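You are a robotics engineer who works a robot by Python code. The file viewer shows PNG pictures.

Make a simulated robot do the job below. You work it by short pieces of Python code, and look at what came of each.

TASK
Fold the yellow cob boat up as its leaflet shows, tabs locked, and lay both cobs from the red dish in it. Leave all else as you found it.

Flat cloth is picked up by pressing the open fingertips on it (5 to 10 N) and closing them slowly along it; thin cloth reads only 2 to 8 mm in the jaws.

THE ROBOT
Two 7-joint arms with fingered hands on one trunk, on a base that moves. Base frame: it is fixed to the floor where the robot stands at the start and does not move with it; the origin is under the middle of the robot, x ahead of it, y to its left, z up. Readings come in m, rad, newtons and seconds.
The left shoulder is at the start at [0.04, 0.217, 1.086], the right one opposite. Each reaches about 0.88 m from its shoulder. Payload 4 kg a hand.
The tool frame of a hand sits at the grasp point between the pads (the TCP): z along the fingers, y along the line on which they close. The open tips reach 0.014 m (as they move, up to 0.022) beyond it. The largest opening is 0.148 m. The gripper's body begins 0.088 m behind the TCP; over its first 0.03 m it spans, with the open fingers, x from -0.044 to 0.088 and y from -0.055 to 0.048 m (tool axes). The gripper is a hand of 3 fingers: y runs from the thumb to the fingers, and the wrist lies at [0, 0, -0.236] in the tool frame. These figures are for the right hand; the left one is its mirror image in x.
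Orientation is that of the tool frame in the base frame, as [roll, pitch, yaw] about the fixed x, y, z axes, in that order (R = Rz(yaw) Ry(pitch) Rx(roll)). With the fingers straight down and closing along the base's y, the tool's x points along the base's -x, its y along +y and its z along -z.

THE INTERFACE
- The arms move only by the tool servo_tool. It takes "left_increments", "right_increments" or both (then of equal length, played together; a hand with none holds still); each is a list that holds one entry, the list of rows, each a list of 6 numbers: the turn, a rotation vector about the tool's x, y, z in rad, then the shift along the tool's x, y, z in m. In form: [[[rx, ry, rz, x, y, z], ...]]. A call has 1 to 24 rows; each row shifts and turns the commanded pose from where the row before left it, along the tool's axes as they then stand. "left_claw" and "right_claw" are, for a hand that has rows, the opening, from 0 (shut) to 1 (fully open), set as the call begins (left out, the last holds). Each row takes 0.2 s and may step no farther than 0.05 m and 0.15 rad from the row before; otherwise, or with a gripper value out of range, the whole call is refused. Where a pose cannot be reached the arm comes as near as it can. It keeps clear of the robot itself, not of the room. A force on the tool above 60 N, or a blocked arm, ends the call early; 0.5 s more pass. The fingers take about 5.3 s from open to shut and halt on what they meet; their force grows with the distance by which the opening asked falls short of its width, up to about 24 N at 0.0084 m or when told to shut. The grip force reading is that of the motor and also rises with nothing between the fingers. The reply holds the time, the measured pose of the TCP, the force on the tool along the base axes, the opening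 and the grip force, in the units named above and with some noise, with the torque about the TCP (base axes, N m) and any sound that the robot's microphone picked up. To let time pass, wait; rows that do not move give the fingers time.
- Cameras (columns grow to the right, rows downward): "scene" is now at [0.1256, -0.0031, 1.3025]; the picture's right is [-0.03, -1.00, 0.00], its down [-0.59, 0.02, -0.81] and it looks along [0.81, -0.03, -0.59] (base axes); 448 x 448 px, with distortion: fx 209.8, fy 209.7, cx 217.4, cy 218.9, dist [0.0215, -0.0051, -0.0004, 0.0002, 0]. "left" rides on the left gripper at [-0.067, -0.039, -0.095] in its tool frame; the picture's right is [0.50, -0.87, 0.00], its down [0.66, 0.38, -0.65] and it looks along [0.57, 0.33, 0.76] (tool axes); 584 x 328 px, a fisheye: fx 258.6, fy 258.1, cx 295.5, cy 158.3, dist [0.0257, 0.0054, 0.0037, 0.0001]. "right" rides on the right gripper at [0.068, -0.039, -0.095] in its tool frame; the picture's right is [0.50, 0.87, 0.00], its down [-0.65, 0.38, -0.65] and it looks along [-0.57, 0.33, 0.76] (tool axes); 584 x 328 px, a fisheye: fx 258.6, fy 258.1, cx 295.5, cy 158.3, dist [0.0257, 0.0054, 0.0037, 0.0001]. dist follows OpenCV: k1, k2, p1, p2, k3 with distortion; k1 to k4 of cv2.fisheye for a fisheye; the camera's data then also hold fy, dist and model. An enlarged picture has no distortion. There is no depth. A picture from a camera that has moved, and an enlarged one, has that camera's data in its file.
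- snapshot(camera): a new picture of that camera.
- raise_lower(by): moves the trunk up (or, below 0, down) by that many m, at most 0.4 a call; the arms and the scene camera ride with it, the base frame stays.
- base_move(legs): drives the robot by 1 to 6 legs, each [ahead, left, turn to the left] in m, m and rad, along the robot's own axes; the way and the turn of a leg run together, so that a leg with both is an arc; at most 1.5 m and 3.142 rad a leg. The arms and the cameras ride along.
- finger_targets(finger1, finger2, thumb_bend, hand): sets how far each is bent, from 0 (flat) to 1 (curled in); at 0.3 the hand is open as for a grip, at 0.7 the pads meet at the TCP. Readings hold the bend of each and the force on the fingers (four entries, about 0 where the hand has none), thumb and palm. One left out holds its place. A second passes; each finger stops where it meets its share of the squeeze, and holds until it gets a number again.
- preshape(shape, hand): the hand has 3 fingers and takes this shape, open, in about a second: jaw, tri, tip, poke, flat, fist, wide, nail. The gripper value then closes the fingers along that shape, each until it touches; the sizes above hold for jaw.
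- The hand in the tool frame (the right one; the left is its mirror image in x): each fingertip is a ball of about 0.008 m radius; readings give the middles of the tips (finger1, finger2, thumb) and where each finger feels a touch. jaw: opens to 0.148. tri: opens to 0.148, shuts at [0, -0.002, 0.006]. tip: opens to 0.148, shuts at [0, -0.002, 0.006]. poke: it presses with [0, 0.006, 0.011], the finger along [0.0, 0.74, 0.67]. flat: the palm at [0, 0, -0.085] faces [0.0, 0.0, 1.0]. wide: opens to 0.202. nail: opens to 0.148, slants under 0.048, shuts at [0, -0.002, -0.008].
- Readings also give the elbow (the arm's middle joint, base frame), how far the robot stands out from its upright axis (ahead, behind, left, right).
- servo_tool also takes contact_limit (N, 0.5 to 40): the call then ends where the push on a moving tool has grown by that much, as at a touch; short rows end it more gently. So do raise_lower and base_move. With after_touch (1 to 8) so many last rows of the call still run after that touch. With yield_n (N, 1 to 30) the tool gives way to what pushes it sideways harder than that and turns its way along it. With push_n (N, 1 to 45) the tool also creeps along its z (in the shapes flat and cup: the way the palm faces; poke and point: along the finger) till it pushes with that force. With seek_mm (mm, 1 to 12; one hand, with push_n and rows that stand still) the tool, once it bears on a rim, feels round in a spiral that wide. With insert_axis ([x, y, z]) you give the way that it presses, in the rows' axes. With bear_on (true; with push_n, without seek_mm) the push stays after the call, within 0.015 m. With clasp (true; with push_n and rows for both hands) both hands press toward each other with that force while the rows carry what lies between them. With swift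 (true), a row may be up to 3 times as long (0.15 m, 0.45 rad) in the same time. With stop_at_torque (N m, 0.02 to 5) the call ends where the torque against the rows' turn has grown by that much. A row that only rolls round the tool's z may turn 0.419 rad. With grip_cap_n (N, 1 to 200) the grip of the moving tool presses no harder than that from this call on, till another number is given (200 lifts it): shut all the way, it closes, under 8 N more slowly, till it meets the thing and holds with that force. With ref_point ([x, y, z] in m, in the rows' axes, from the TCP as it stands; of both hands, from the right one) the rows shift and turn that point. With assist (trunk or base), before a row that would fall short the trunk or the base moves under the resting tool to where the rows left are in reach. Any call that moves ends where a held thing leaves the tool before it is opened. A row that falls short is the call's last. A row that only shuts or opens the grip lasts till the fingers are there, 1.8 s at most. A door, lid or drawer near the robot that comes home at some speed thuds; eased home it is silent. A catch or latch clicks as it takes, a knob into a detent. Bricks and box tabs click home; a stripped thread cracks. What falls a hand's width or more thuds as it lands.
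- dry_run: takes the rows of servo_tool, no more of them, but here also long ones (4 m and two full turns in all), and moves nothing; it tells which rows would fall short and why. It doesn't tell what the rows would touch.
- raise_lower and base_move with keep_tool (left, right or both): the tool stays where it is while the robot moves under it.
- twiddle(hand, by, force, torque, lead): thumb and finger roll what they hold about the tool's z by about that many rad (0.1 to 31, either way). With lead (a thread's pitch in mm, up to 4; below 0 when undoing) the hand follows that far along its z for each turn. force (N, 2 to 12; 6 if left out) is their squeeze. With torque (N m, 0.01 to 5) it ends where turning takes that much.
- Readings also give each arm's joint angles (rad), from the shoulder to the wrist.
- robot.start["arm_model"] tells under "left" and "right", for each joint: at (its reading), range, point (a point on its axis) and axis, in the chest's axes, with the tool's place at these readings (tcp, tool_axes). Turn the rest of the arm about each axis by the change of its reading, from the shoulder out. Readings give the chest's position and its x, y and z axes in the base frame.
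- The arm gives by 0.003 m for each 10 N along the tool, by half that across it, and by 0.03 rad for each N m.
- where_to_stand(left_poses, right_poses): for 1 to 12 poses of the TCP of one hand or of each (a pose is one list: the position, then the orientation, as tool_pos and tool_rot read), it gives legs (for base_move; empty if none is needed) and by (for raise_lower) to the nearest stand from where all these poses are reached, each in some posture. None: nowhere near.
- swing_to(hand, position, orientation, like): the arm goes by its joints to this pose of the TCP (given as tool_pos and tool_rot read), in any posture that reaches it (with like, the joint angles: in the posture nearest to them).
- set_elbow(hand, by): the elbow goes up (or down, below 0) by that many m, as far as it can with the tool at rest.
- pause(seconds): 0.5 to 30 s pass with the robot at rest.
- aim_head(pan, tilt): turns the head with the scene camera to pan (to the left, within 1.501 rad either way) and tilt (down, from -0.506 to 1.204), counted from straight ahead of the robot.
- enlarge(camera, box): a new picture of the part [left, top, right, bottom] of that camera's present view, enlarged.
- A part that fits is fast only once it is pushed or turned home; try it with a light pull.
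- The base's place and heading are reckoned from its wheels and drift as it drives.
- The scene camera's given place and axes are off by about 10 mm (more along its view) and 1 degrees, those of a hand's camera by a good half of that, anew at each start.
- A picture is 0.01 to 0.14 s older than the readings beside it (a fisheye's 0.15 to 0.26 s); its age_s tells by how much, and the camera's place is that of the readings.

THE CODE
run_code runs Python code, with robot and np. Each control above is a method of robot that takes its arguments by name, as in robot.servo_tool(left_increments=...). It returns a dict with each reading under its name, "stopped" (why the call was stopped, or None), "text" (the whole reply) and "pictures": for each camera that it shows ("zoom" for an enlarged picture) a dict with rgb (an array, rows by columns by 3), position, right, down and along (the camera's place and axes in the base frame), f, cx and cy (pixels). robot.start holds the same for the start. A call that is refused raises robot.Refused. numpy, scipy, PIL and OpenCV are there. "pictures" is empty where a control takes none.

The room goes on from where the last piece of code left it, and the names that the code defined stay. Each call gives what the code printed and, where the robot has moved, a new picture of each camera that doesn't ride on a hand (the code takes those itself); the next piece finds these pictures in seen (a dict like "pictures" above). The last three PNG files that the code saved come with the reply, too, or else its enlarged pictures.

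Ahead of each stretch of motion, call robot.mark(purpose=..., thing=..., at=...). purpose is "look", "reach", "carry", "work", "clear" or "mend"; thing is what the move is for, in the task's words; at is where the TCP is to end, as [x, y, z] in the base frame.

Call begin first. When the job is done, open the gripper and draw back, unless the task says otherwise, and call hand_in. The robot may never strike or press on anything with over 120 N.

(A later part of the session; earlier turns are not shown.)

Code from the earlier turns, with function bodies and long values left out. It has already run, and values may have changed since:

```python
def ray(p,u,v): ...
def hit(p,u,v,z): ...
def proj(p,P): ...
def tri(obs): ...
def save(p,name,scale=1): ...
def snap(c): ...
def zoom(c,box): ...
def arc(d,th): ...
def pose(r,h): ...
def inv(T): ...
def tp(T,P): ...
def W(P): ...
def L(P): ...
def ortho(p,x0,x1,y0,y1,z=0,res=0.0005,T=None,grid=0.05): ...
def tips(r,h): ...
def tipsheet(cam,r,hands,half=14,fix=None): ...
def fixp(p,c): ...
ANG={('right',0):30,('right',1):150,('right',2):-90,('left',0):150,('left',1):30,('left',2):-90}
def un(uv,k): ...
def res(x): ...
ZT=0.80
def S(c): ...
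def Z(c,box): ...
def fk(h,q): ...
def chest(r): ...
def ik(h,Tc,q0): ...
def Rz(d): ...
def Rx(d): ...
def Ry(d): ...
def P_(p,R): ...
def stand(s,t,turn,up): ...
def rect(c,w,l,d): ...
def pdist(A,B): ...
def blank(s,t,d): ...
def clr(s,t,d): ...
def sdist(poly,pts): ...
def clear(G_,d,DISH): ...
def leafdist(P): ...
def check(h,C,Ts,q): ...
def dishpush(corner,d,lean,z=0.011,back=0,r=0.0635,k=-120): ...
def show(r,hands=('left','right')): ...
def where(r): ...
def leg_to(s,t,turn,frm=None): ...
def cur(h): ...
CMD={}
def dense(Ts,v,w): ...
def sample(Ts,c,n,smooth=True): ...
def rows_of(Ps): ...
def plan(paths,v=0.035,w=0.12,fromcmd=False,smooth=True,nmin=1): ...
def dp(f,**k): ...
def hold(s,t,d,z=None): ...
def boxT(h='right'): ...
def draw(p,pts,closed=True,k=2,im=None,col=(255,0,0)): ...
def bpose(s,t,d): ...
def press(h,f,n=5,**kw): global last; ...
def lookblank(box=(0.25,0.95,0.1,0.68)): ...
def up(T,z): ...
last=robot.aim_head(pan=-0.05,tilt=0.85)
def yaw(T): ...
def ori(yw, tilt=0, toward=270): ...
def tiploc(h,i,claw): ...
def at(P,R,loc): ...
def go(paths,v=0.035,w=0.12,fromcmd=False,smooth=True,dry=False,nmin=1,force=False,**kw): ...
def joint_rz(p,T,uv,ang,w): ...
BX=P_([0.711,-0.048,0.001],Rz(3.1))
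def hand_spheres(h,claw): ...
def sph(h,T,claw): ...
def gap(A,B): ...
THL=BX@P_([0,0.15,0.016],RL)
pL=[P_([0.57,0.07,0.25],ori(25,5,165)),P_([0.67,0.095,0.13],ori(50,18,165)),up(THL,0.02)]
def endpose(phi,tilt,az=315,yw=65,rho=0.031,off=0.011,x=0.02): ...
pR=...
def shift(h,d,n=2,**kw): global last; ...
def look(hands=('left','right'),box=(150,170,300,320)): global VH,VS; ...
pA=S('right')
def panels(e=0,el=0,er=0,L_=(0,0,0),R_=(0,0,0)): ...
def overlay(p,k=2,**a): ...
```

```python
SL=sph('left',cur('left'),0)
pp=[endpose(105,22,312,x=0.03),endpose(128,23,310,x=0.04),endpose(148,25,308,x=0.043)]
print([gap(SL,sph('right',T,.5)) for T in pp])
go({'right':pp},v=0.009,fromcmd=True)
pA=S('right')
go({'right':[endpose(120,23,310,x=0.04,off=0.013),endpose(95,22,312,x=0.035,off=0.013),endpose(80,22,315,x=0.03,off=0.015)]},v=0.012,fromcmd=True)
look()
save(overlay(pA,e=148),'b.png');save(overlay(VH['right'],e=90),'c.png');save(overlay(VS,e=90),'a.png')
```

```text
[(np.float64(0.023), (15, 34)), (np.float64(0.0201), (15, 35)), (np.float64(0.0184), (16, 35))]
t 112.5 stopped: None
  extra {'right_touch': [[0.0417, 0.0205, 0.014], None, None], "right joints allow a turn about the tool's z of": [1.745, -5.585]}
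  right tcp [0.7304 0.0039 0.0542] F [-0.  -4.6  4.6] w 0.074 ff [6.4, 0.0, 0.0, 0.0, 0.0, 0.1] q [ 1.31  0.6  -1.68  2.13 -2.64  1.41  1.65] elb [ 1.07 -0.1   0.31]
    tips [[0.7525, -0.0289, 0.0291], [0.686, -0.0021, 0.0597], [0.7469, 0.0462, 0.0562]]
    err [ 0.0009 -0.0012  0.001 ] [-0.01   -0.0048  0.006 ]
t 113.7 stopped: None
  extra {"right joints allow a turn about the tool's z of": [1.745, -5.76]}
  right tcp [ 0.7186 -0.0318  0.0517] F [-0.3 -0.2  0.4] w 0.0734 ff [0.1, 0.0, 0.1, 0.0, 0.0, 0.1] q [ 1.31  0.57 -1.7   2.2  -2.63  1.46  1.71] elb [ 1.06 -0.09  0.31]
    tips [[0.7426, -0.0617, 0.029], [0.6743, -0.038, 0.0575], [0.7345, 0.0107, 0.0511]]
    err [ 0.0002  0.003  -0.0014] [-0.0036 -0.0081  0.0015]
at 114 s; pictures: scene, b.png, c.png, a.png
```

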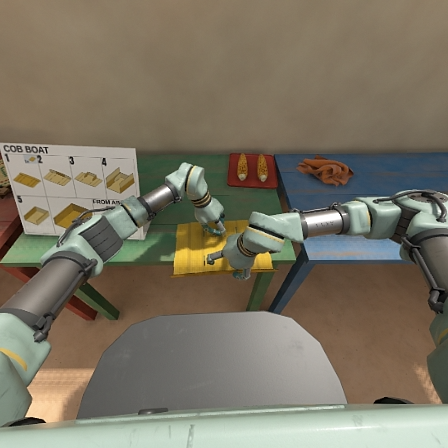

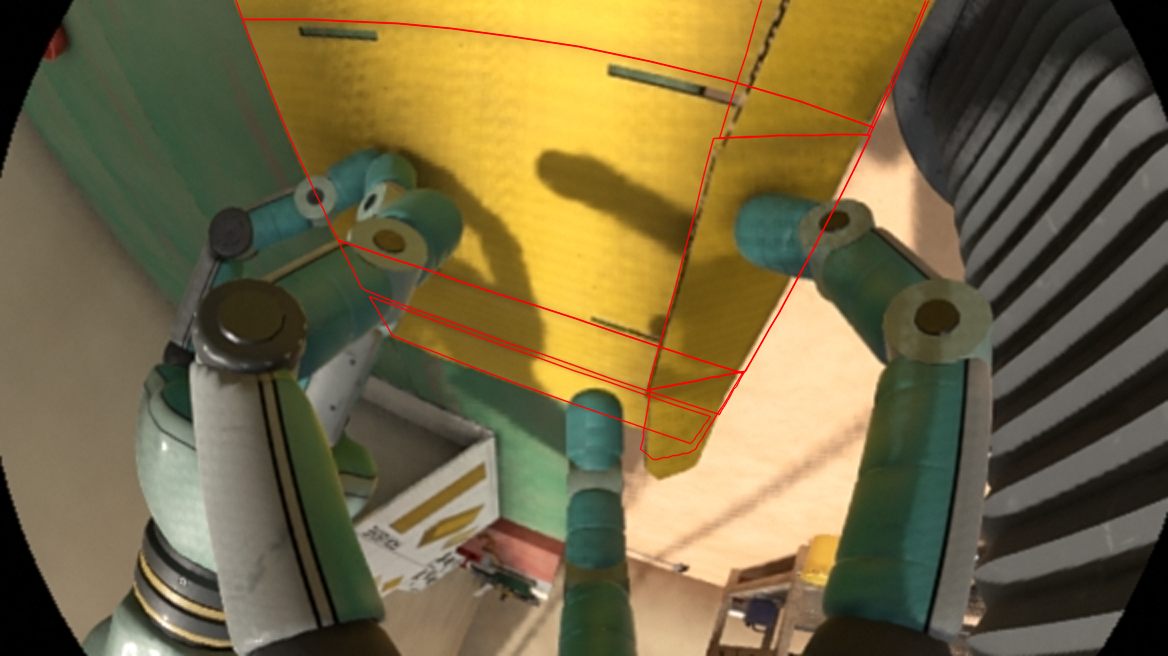

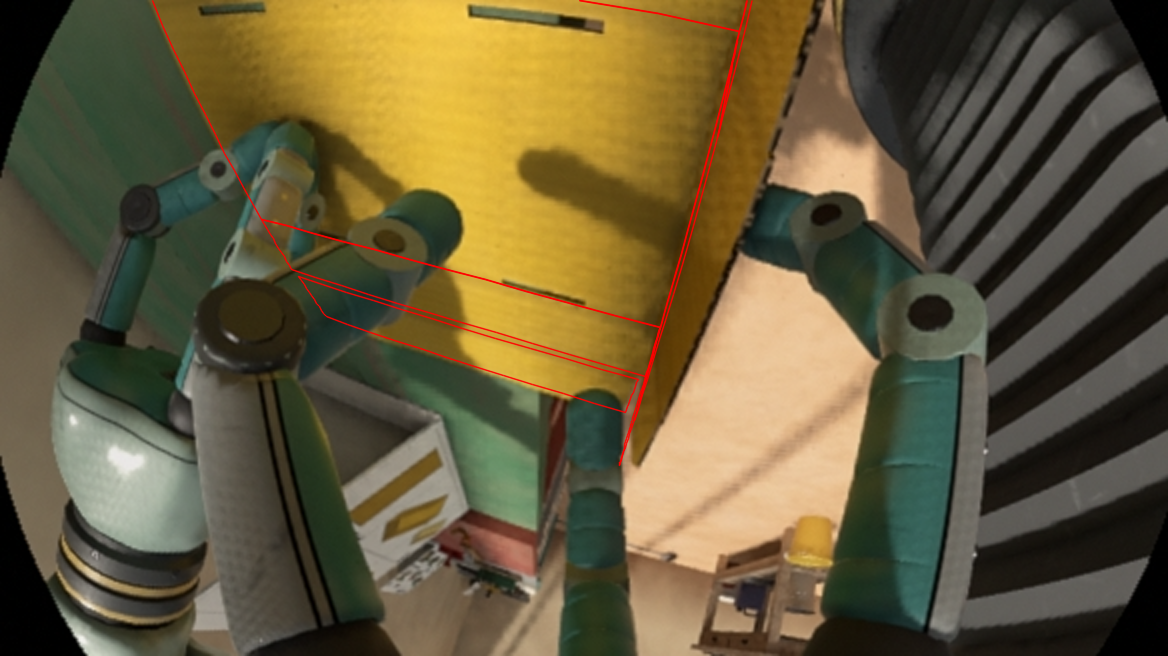

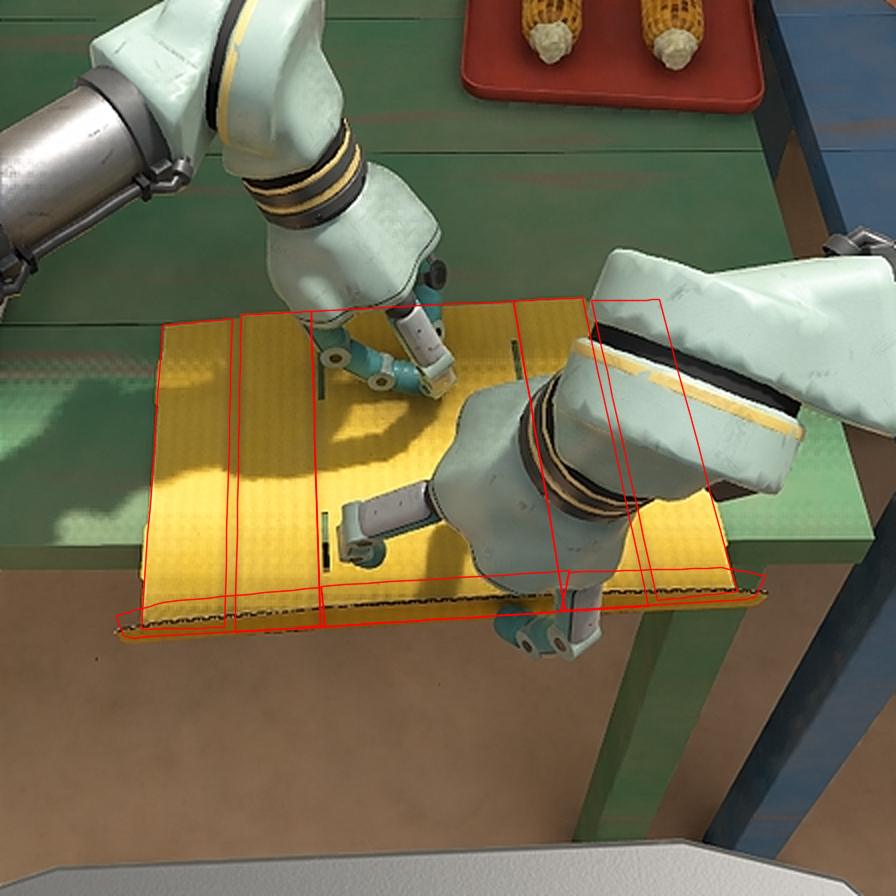

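```python
f2=tiploc('right',1,1);RE=ori(2,0)
def earpt(a,sg,rho=0.05,off=0.011,e=74,z=0.022):
    f=np.radians(a);u=rho*np.cos(f)+off*np.sin(f);n=rho*np.sin(f)-off*np.cos(f);e=np.radians(e)
    return np.array([sg*(0.061+u),(n-z*np.cos(e))/np.sin(e),z])
def earpose(a,sg,**k): return BX@at(earpt(a,sg,**k),RE,f2)
app=[BX@P_([0.035,0.0,0.078],ori(55,14,315)),BX@P_([0.11,-0.07,0.075],ori(20,4,315)),BX@at([0.111,-0.032,0.045],RE,f2),earpose(-8,1)]
arcR=[earpose(a,1,e=e) for a,e in ((15,82),(45,84),(75,80),(105,74),(135,68),(162,65))]
print([gap(SL,sph('right',T,1)) for T in app+arcR])
go({'right':app+arcR},dry=True,v=0.015,fromcmd=True)
robot.mark(purpose='reach',thing='yellow cob boat (right ear)',at=W(app[-1][:3,3]).tolist())
go({'right':app},v=0.018,w=0.1,claw={'right':1.0},fromcmd=True)
VS0=Z('scene',(150,170,300,320));save(overlay(VS0,e=74),'b.png')
robot.mark(purpose='work',thing='yellow cob boat (fold the right ear in)',at=W(arcR[-1][:3,3]).tolist())
go({'right':arcR},v=0.011,fromcmd=True)
look(())
save(overlay(S('right'),e=65,er=160),'c.png');save(overlay(VS,e=65,er=160),'a.png')
```

```text
[(np.float64(0.0639), (15, 35)), (np.float64(0.1118), (15, 23)), (np.float64(0.1565), (15, 23)), (np.float64(0.1539), (15, 20)), (np.float64(0.1377), (15, 19)), (np.float64(0.1142), (15, 19)), (np.float64(0.0891), (15, 19)), (np.float64(0.0688), (15, 19)), (np.float64(0.0646), (15, 19)), (np.float64(0.0788), (15, 19))]
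26 rows; every row is in reach
t 117.1 stopped: None
  extra {"right joints allow a turn about the tool's z of": [0.873, -6.109]}
  right tcp [ 0.8703 -0.1323  0.0265] F [ 0.  -0.9  0.8] w 0.1479 ff [0.0, 0.1, 0.1, 0.1, 0.0, 0.0] q [ 1.18  0.85 -1.61  2.39 -2.58  1.84  2.48] elb [ 1.15 -0.16  0.29]
    tips [[0.8352, -0.2071, 0.0208], [0.8232, -0.0645, 0.0204], [0.9516, -0.1255, 0.0196]]
    err [ 0.002   0.0017 -0.0025] [-0.0066  0.003  -0.0001]
t 120.5 stopped: None
  extra {"right joints allow a turn about the tool's z of": [0.698, -6.283]}
  right tcp [ 0.7752 -0.0939  0.0271] F [ 0.   0.9 -1.3] w 0.1479 ff [0.0, 0.1, 0.0, 0.0, 0.0, 0.0] q [ 1.22  0.55 -1.6   2.18 -2.56  1.9   2.54] elb [ 1.05 -0.1   0.27]
    tips [[0.7401, -0.1687, 0.0212], [0.7281, -0.0261, 0.0211], [0.8565, -0.0871, 0.0202]]
    err [ 0.0012  0.0019 -0.0019] [-0.0066  0.001  -0.0001]
at 120 s; pictures: scene, b.png, c.png, a.png
```

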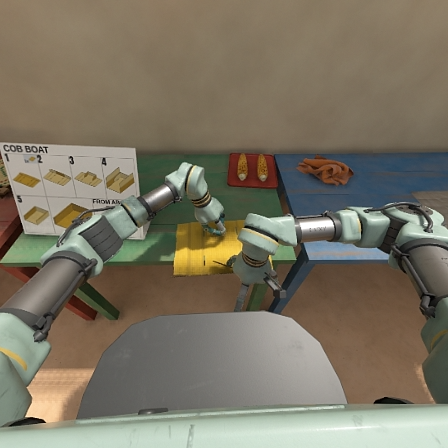

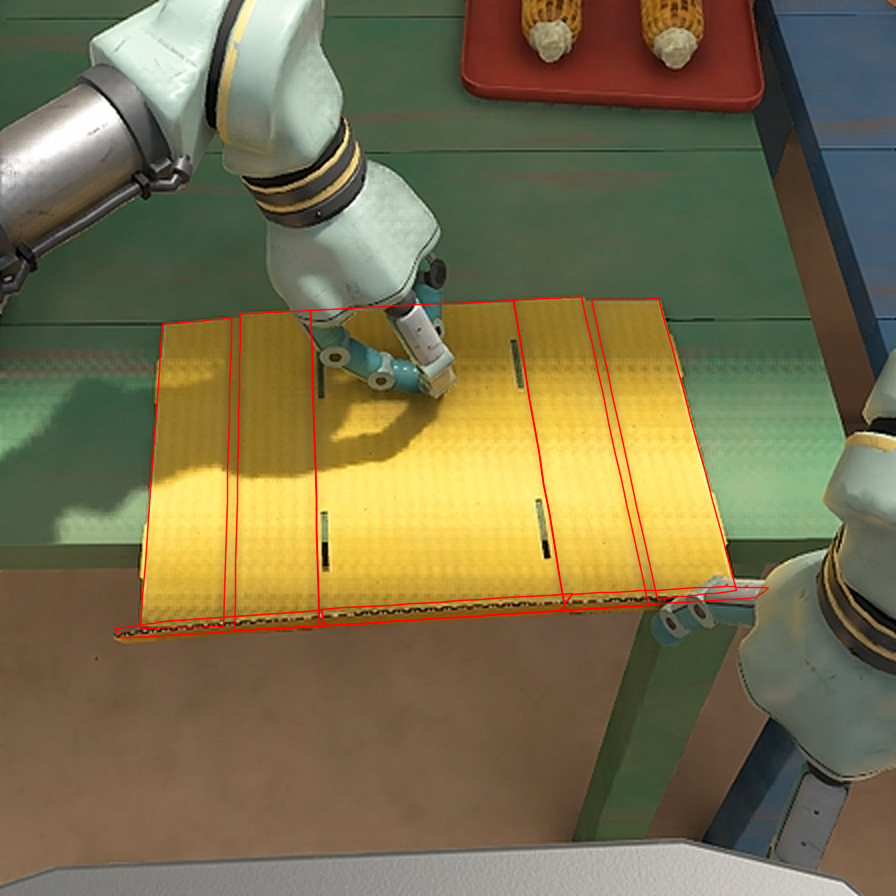

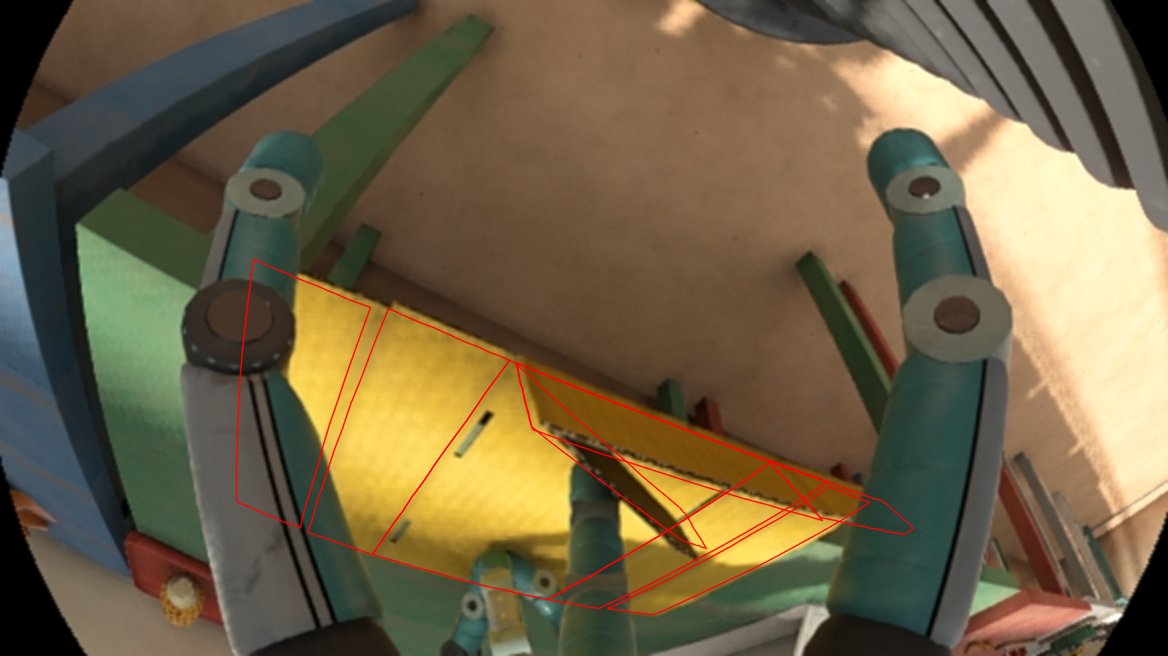

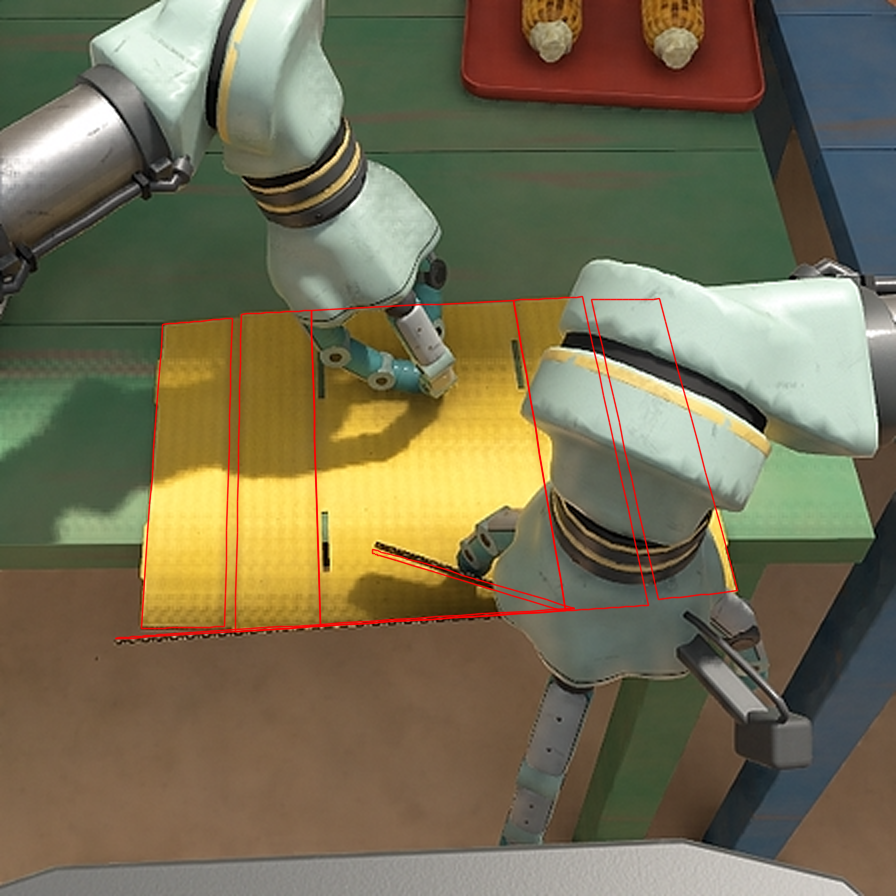

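```python
app=[BX@at([0.016,0.03,0.055],RE,f2),BX@at([-0.02,0.015,0.078],RE,f2),BX@at([-0.09,-0.027,0.062],RE,f2),earpose(-8,-1)]
arcL=[earpose(a,-1,e=e) for a,e in ((15,82),(45,84),(75,80),(105,74),(135,68),(162,65))]
print([gap(SL,sph('right',T,1)) for T in app+arcL])
go({'right':app+arcL},dry=True,v=0.015,fromcmd=True)
robot.mark(purpose='reach',thing='yellow cob boat (left ear)',at=W(app[-1][:3,3]).tolist())
go({'right':app},v=0.02,fromcmd=True)
look(())
save(overlay(S('right'),e=74,er=74),'c.png');save(overlay(VS,e=74,er=74),'a.png');save(overlay(S('left'),e=74,er=74),'b.png')
```

```text
[(np.float64(0.0609), (15, 22)), (np.float64(0.0777), (15, 23)), (np.float64(0.1307), (38, 38)), (np.float64(0.1192), (38, 38)), (np.float64(0.0951), (38, 38)), (np.float64(0.07), (38, 38)), (np.float64(0.0568), (38, 38)), (np.float64(0.0595), (38, 38)), (np.float64(0.0678), (15, 17)), (np.float64(0.0805), (15, 18))]
25 rows; every row is in reach
t 123.1 stopped: None
  extra {'right_touch': [None, [-0.067, 0.0392, 0.0107], None], "right joints allow a turn about the tool's z of": [0.349, -6.283]}
  right tcp [ 0.6513 -0.1435  0.028 ] F [0.1 0.3 0.6] w 0.1478 ff [0.1, 0.4, 0.0, 0.1, 0.0, 0.1] q [ 1.2   0.17 -1.63  2.09 -2.63  2.02  2.76] elb [ 0.92 -0.07  0.25]
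    tips [[0.6161, -0.2183, 0.0222], [0.6041, -0.0758, 0.0222], [0.7325, -0.1367, 0.0211]]
    err [ 0.0006  0.0023 -0.001 ] [-0.0066  0.002  -0.0001]
at 123 s; pictures: scene, c.png, a.png, b.png
```

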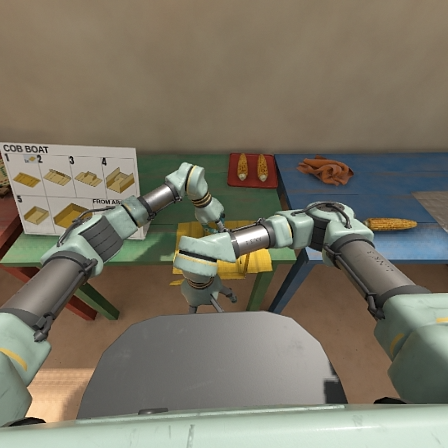

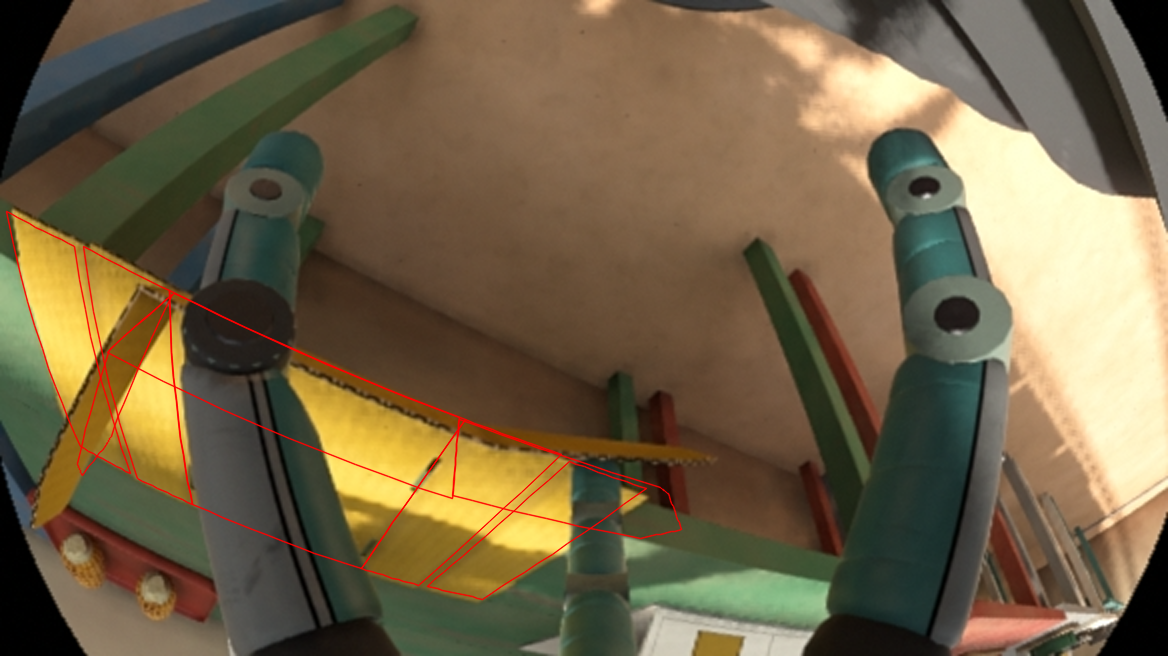

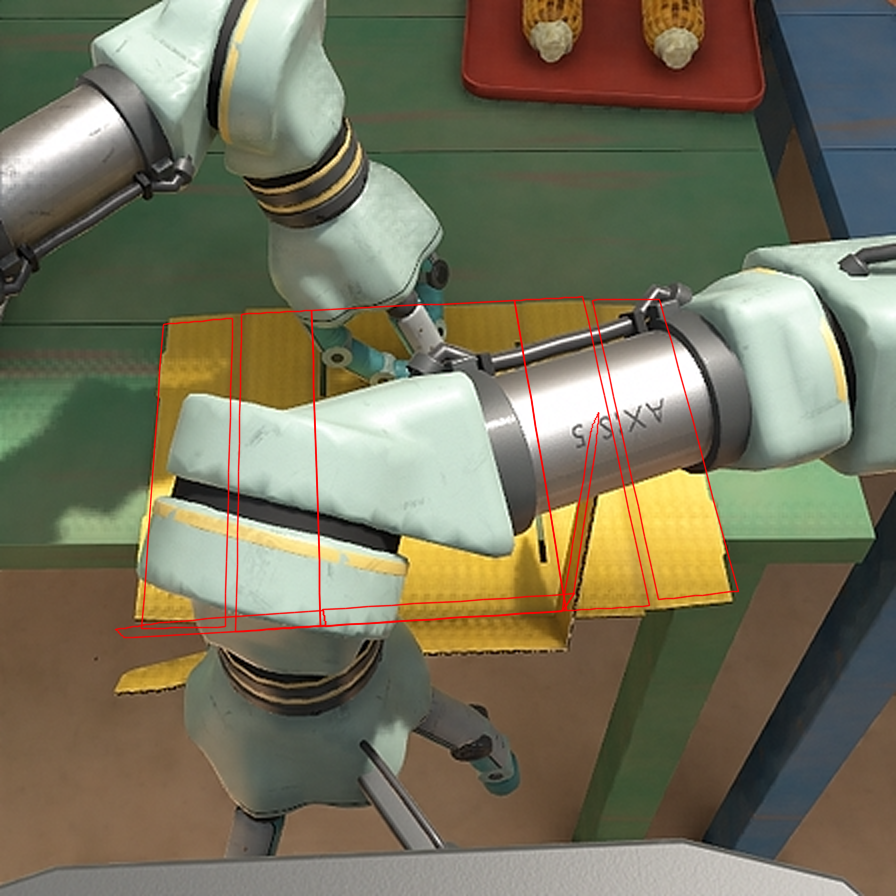

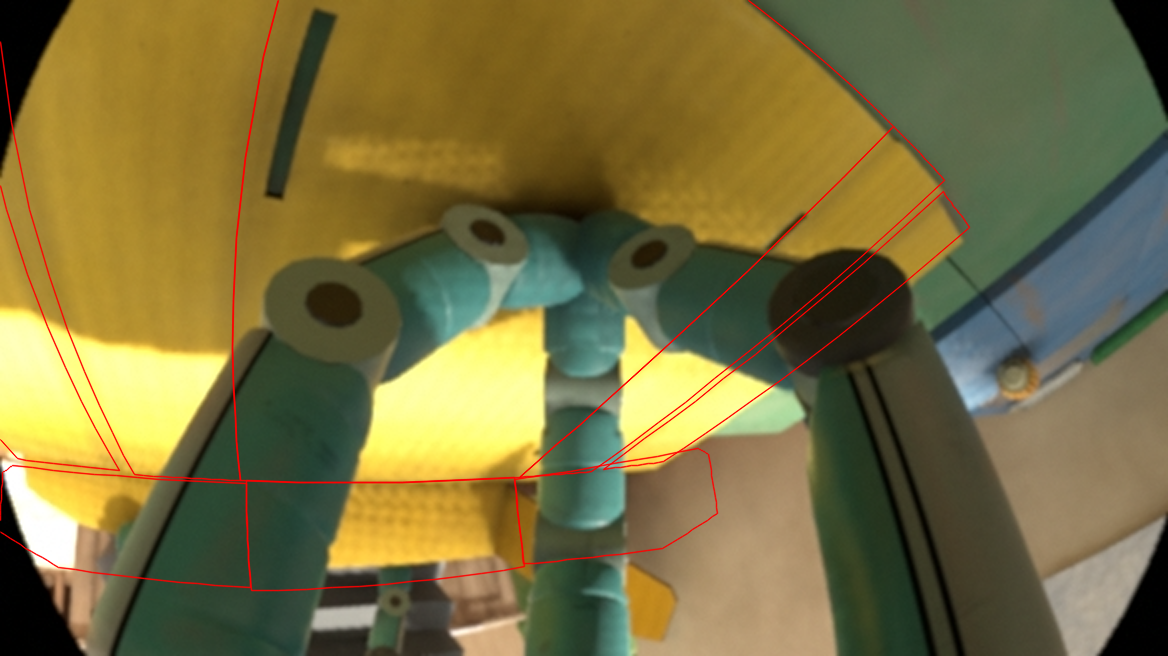

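```python
robot.mark(purpose='mend',thing='yellow cob boat (get behind the left ear)',at=W((BX@at([-0.113,-0.055,0.05],RE,f2))[:3,3]).tolist())
go({'right':[BX@at([-0.111,-0.018,0.045],RE,f2),BX@at([-0.111,-0.028,0.06],RE,f2),BX@at([-0.113,-0.052,0.05],RE,f2)]},v=0.014,fromcmd=True)
look(('right',))
save(overlay(VH['right'],e=60,er=74),'c.png');save(overlay(VS,e=60,er=74),'a.png')
```

```text
t 125.4 stopped: None
  extra {"right joints allow a turn about the tool's z of": [0.349, -6.283]}
  right tcp [ 0.6501 -0.1707  0.0547] F [-0.6 -0.5  0.2] w 0.1478 ff [0.1, 0.1, 0.0, 0.0, 0.1, 0.0] q [ 1.22  0.13 -1.61  2.19 -2.62  2.1   2.84] elb [ 0.91 -0.06  0.26]
    tips [[0.6149, -0.2454, 0.049], [0.6029, -0.1034, 0.0485], [0.7313, -0.1639, 0.0477]]
    err [ 0.0019  0.0024 -0.0023] [-0.0076  0.003   0.0009]
at 125 s; pictures: scene, b.png, c.png, a.png
```

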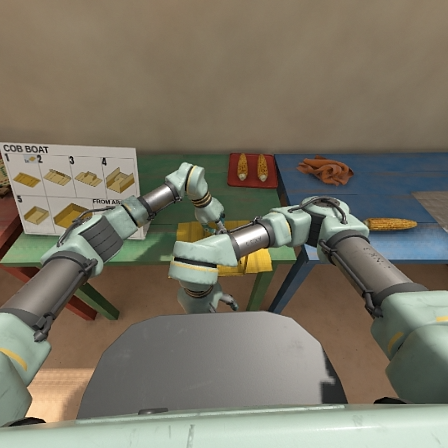

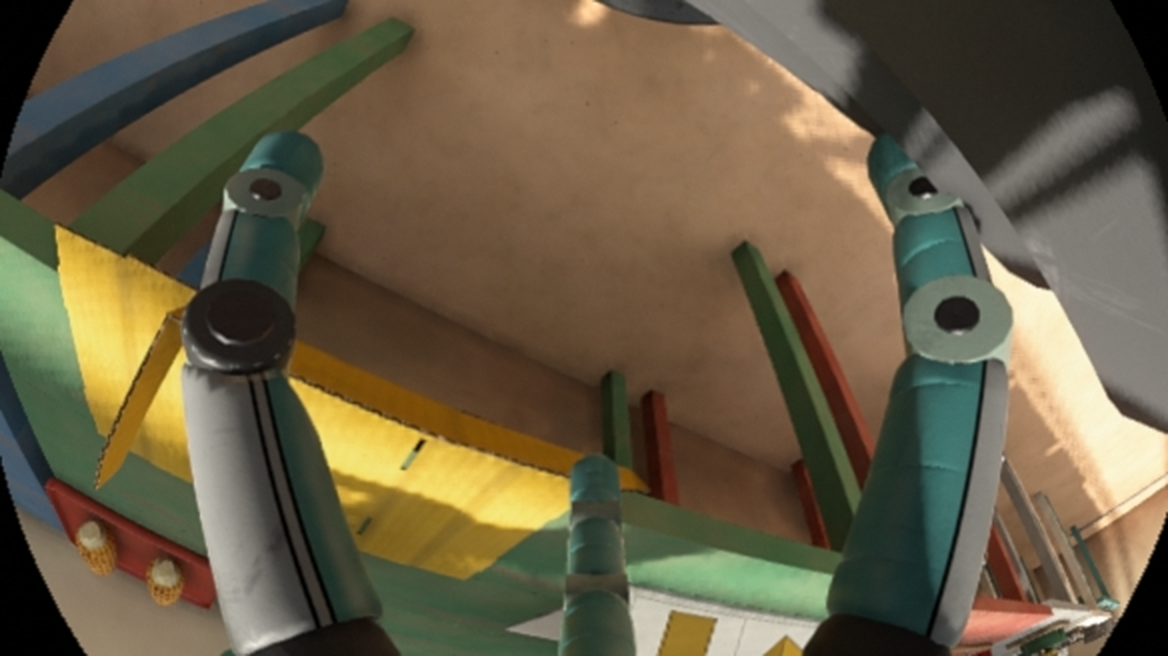

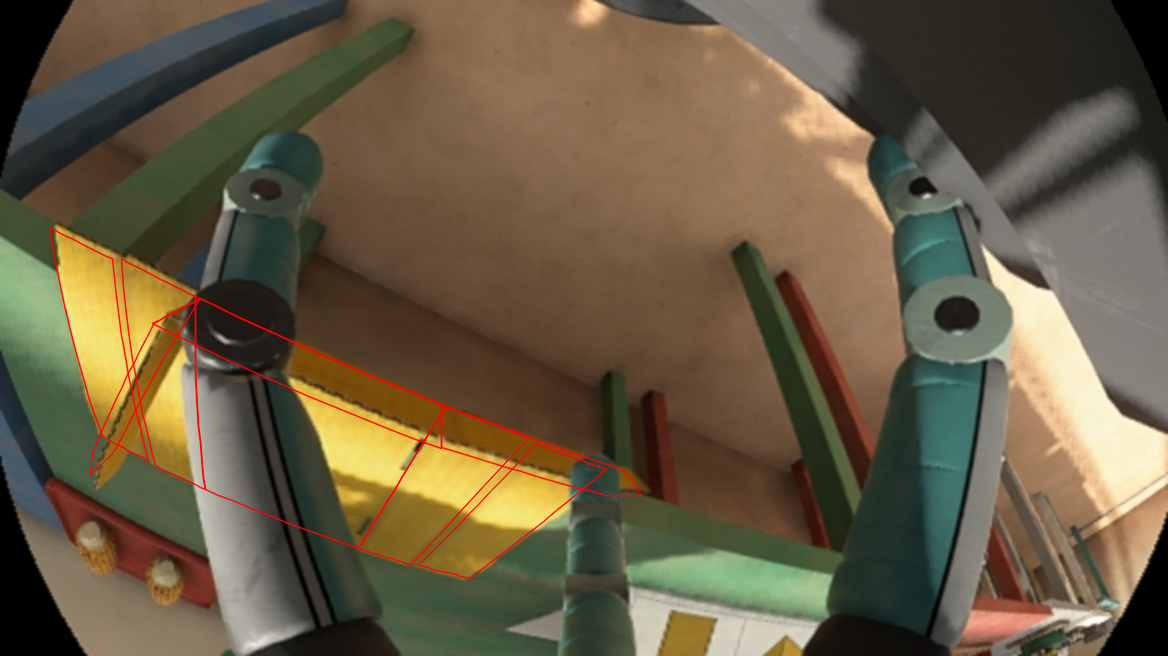

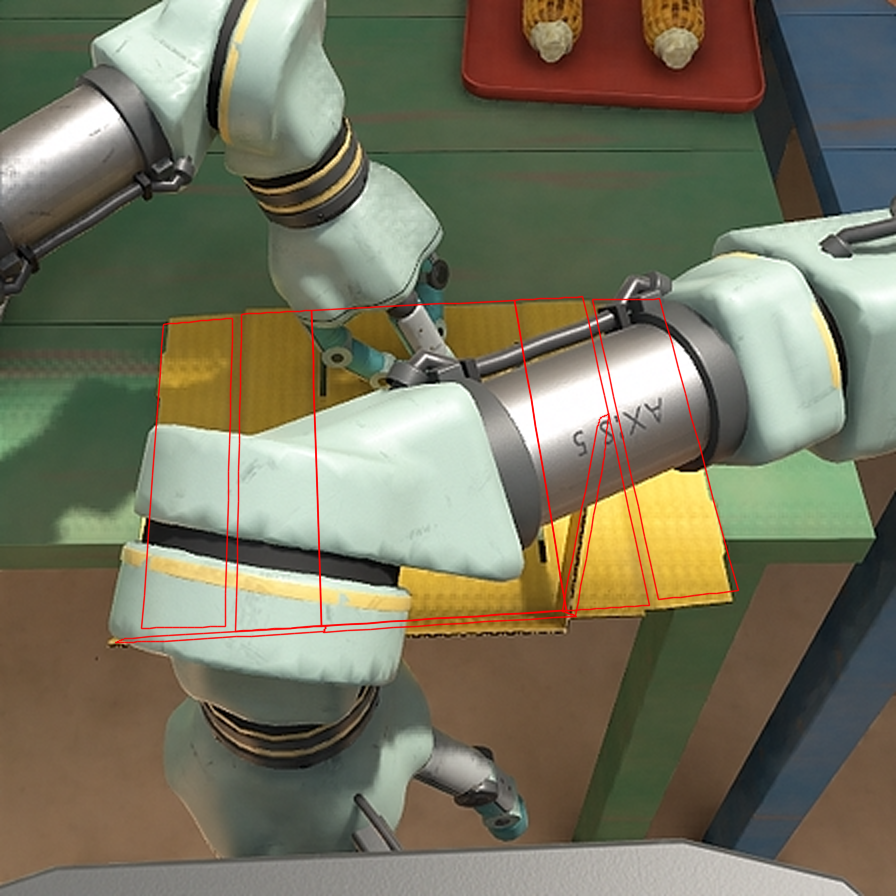

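```python
def fitbox(obs):
    A=np.array([o[2] for o in obs]);B=np.array([L(hit(o[0],*un(o[1],2),ZT+0.0025))[:2] for o in obs])
    a=A-A.mean(0);b=B-B.mean(0);d=np.degrees(np.arctan2((a[:,0]*b[:,1]-a[:,1]*b[:,0]).sum(),(a*b).sum()))
    o=B.mean(0)-Rz(d)[:2,:2]@A.mean(0);print('box',o,d,np.abs(a@Rz(d)[:2,:2].T-b).max());return P_([*o,0.001],Rz(d))
BX=fitbox([(VS,(732,602),(.155,.005)),(VS,(169,319),(-.155,.207))])
arcL=[BX@at([-0.112,-0.044,0.026],RE,f2)]+[earpose(a,-1,e=e) for a,e in ((0,58),(20,64),(48,64),(78,62),(108,60),(138,58))]+[BX@at([0.0,0.058,0.024],RE,f2),BX@at([0.02,0.072,0.026],RE,f2)]
print([gap(SL,sph('right',T,1)) for T in arcL]);print(np.array([tp(inv(BX)@T,[tiploc('right',i,1) for i in range(3)]).ravel() for T in arcL]))
robot.mark(purpose='work',thing='yellow cob boat (fold the left ear in)',at=W(arcL[-1][:3,3]).tolist())
go({'right':arcL},v=0.011,fromcmd=True)
look(('right','left'))
save(overlay(VH['right'],e=53,er=80,el=80),'b.png');save(overlay(VS,e=53,er=80,el=80),'a.png')
```

```text
box [ 0.7069 -0.0498] 1.1313479996876634 0.0006396835892199249
[(np.float64(0.1373), (38, 38)), (np.float64(0.1197), (38, 38)), (np.float64(0.0964), (38, 38)), (np.float64(0.0721), (38, 38)), (np.float64(0.0576), (38, 38)), (np.float64(0.0606), (38, 38)), (np.float64(0.0709), (15, 18)), (np.float64(0.0416), (15, 18)), (np.float64(0.0301), (15, 18))]
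[[-0.107  -0.1859  0.026  -0.112  -0.044   0.026   0.0134 -0.1107  0.026 ]
 [-0.106  -0.1687  0.022  -0.111  -0.0267  0.022   0.0144 -0.0934  0.022 ]
 [-0.1068 -0.1451  0.022  -0.1117 -0.0032  0.022   0.0137 -0.0699  0.022 ]
 [-0.0977 -0.1195  0.022  -0.1026  0.0224  0.022   0.0228 -0.0443  0.022 ]
 [-0.0772 -0.1008  0.022  -0.0822  0.0411  0.022   0.0432 -0.0256  0.022 ]
 [-0.0511 -0.0958  0.022  -0.056   0.0461  0.022   0.0694 -0.0205  0.022 ]
 [-0.0262 -0.1066  0.022  -0.0312  0.0353  0.022   0.0942 -0.0313  0.022 ]
 [ 0.005  -0.0839  0.024   0.      0.058   0.024   0.1254 -0.0087  0.024 ]
 [ 0.025  -0.0699  0.026   0.02    0.072   0.026   0.1454  0.0053  0.026 ]]
t 130.2 stopped: None
  extra {"right joints allow a turn about the tool's z of": [0.873, -5.934]}
  right tcp [ 0.7711 -0.0416  0.03  ] F [ 0.1  0.4 -0.4] w 0.1478 ff [0.0, 0.0, 0.1, 0.0, 0.0, 0.0] q [ 1.25  0.52 -1.57  2.   -2.47  1.86  2.44] elb [ 1.05 -0.09  0.29]
    tips [[0.7332, -0.1149, 0.0245], [0.7265, 0.0274, 0.0237], [0.8526, -0.0378, 0.0229]]
    err [ 0.0009  0.0046 -0.003 ] [-0.0086  0.005   0.0035]
at 130 s; pictures: scene, c.png, b.png, a.png
```

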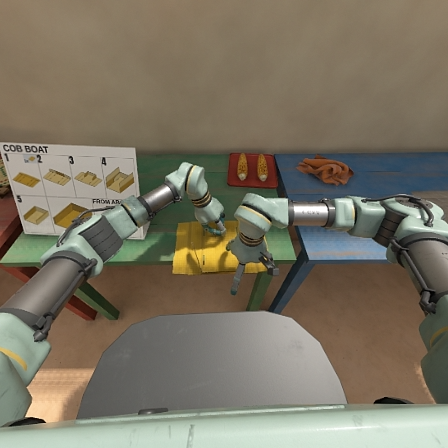

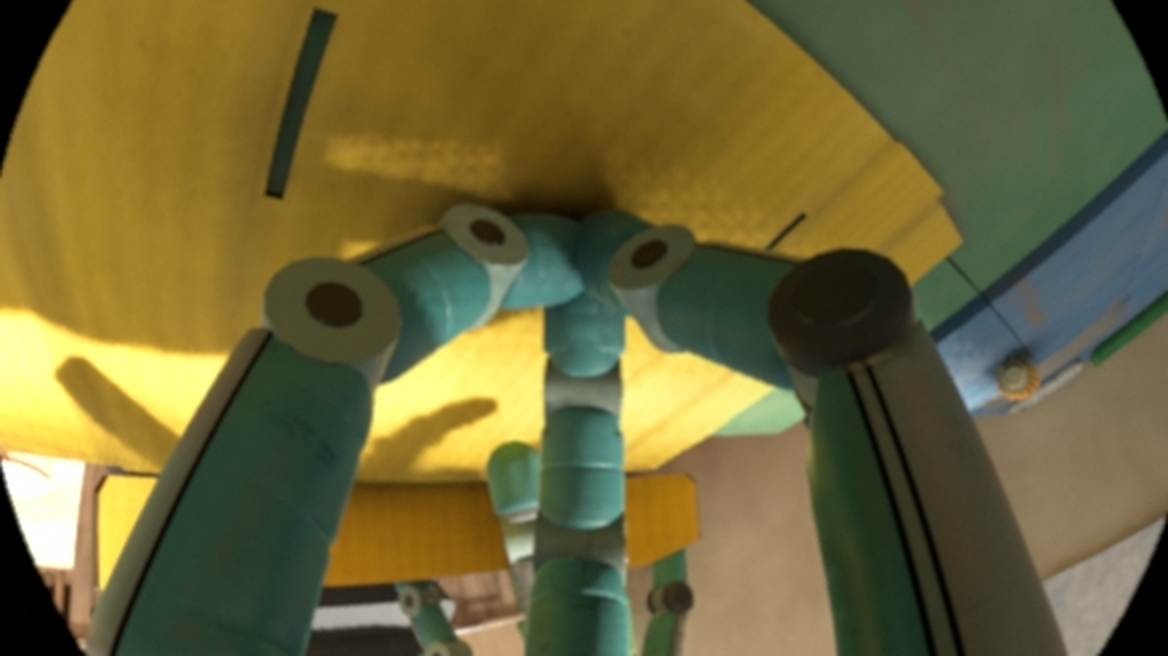

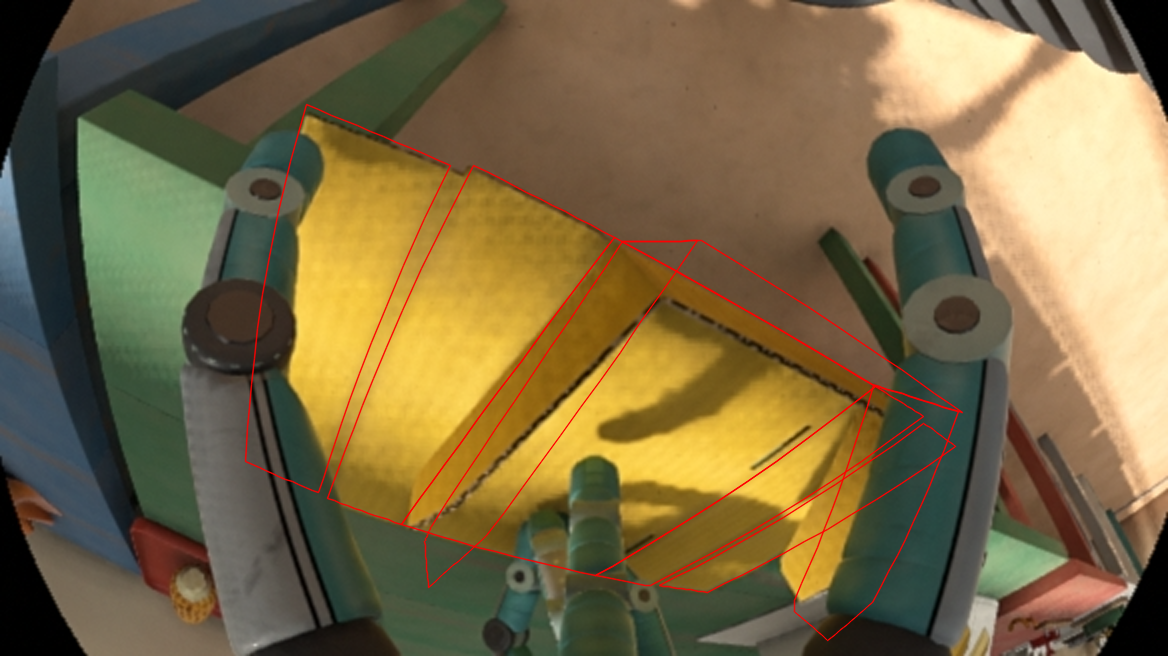

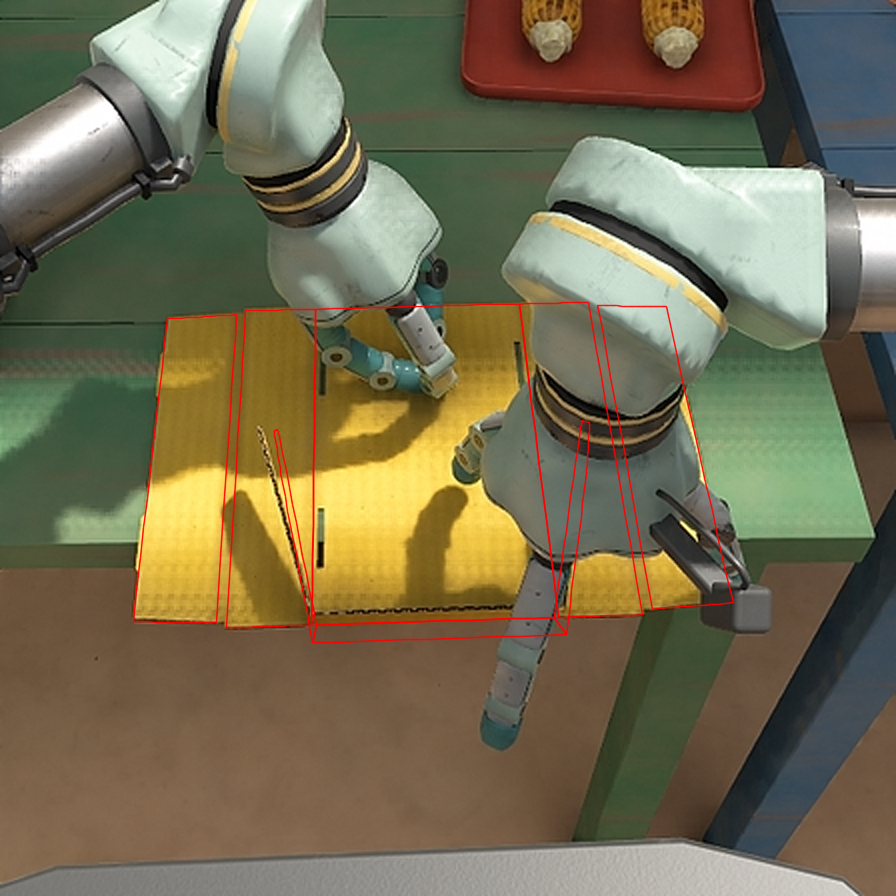

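```python
pl=VH['left'];T=pose(last,'left')
a_,b_=joint_rz(pl,T,(327,299),150,.009),joint_rz(pl,T,(485,228),150,.0082);print(a_,b_)
CL=[0,.41,.75,1];PIP=np.array([a_,(.058,-.0422),(.0664,-.0473),(.0647,-.046)]);DIP=np.array([b_,(.0503,-.009),(.0688,-.0136),(.0763,-.0141)])
def hand_spheres(h,claw):
    S_=[];cl=np.broadcast_to(claw,3)
    for i in range(3):
        c=cl[i];r=0.008+0.074*c;pip=[np.interp(c,CL,PIP[:,k]) for k in (0,1)];dip=[np.interp(c,CL,DIP[:,k]) for k in (0,1)]
        a=np.radians(ANG[h,i]);ch=np.array([(0.038,-0.095),pip,dip,(r,0.006)])
        for A,B in zip(ch[:-1],ch[1:]):
            for k in (0.25,0.5,0.75,1):
                q=A+(B-A)*k;S_.append([q[0]*np.cos(a),q[0]*np.sin(a),q[1],0.0105])
    sx=1 if h=='right' else -1
    S_+=[[0,0,-0.125,0.048],[0,0,-0.17,0.04],[0,0,-0.236,0.075],[sx*0.072,-0.042,-0.105,0.022]]
    return np.array(S_)
SL=sph('left',cur('left'),0)
g2=tiploc('right',1,0.6)
THR=BX@at([0.015,0.074,0.010],ori(20,14,80),g2)
print(tp(inv(BX)@THR,[tiploc('right',i,.6) for i in range(3)]),gap(SL,sph('right',THR,.6)),gap(SL,sph('right',up(THR,.008),.8)))
def btips(h): return tp(inv(BX),L(tips(last,h)))
robot.mark(purpose='reach',thing='yellow cob boat (hold its floor and end wall)',at=W(THR[:3,3]).tolist())
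go({'right':[up(THR,0.007)]},v=0.007,w=0.06,claw={'right':0.8})
last=robot.finger_targets(hand='right',finger2=0.46,thumb_bend=0.46);show(last,['right']);print(last['right_bend'],last['right_fingertips'],btips('right'))
```

```text
(np.float64(0.03809925581798114), np.float64(-0.03757831012383831)) (np.float64(0.021512055821606594), np.float64(-0.007218529637927337))
[[ 0.0464 -0.009   0.029 ]
 [ 0.015   0.074   0.01  ]
 [ 0.1044  0.0582  0.01  ]] (np.float64(0.0102), (15, 15)) (np.float64(0.0082), (15, 15))
t 132.5 stopped: None
  extra {"right joints allow a turn about the tool's z of": [1.571, -4.887]}
  right tcp [ 0.7605 -0.0086  0.0308] F [ 0.3 -0.   1.1] w 0.1157 ff [0.0, 0.0, 0.0, 0.1, 0.0, 0.1] q [ 1.3   0.44 -1.58  1.64 -2.16  1.82  1.85] elb [ 1.02 -0.08  0.3 ]
    tips [[0.7505, -0.0736, 0.0398], [0.7083, 0.0305, 0.0175], [0.822, 0.0142, 0.0172]]
    err [-0.0011 -0.0024  0.0006] [ 0.0001 -0.0076 -0.0041]
t 133.4 stopped: None
  extra {'left_mean force': [1.05, 0.86, 10.36], 'right_mean force': [-0.11, -0.22, -0.01]}
  right tcp [ 0.7608 -0.0085  0.0307] F [-0.8  0.   0.8] w 0.0887 ff [0.0, 0.0, 0.0, 0.0, 0.0, 0.1] q [ 1.3   0.44 -1.58  1.64 -2.16  1.82  1.85] elb [ 1.02 -0.08  0.3 ]
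    tips [[0.7507, -0.0735, 0.0399], [0.7194, 0.0231, 0.0186], [0.8086, 0.0079, 0.0185]]
[0.38, 0.46, 0.44] [[0.0571, 0.0331, 0.0067], [-0.0464, 0.0259, 0.006], [0.0002, -0.0517, 0.006]] [[ 0.0434 -0.0245  0.0389]
 [ 0.0139  0.0727  0.0176]
 [ 0.1029  0.0557  0.0175]]
at 133 s; pictures: scene
```

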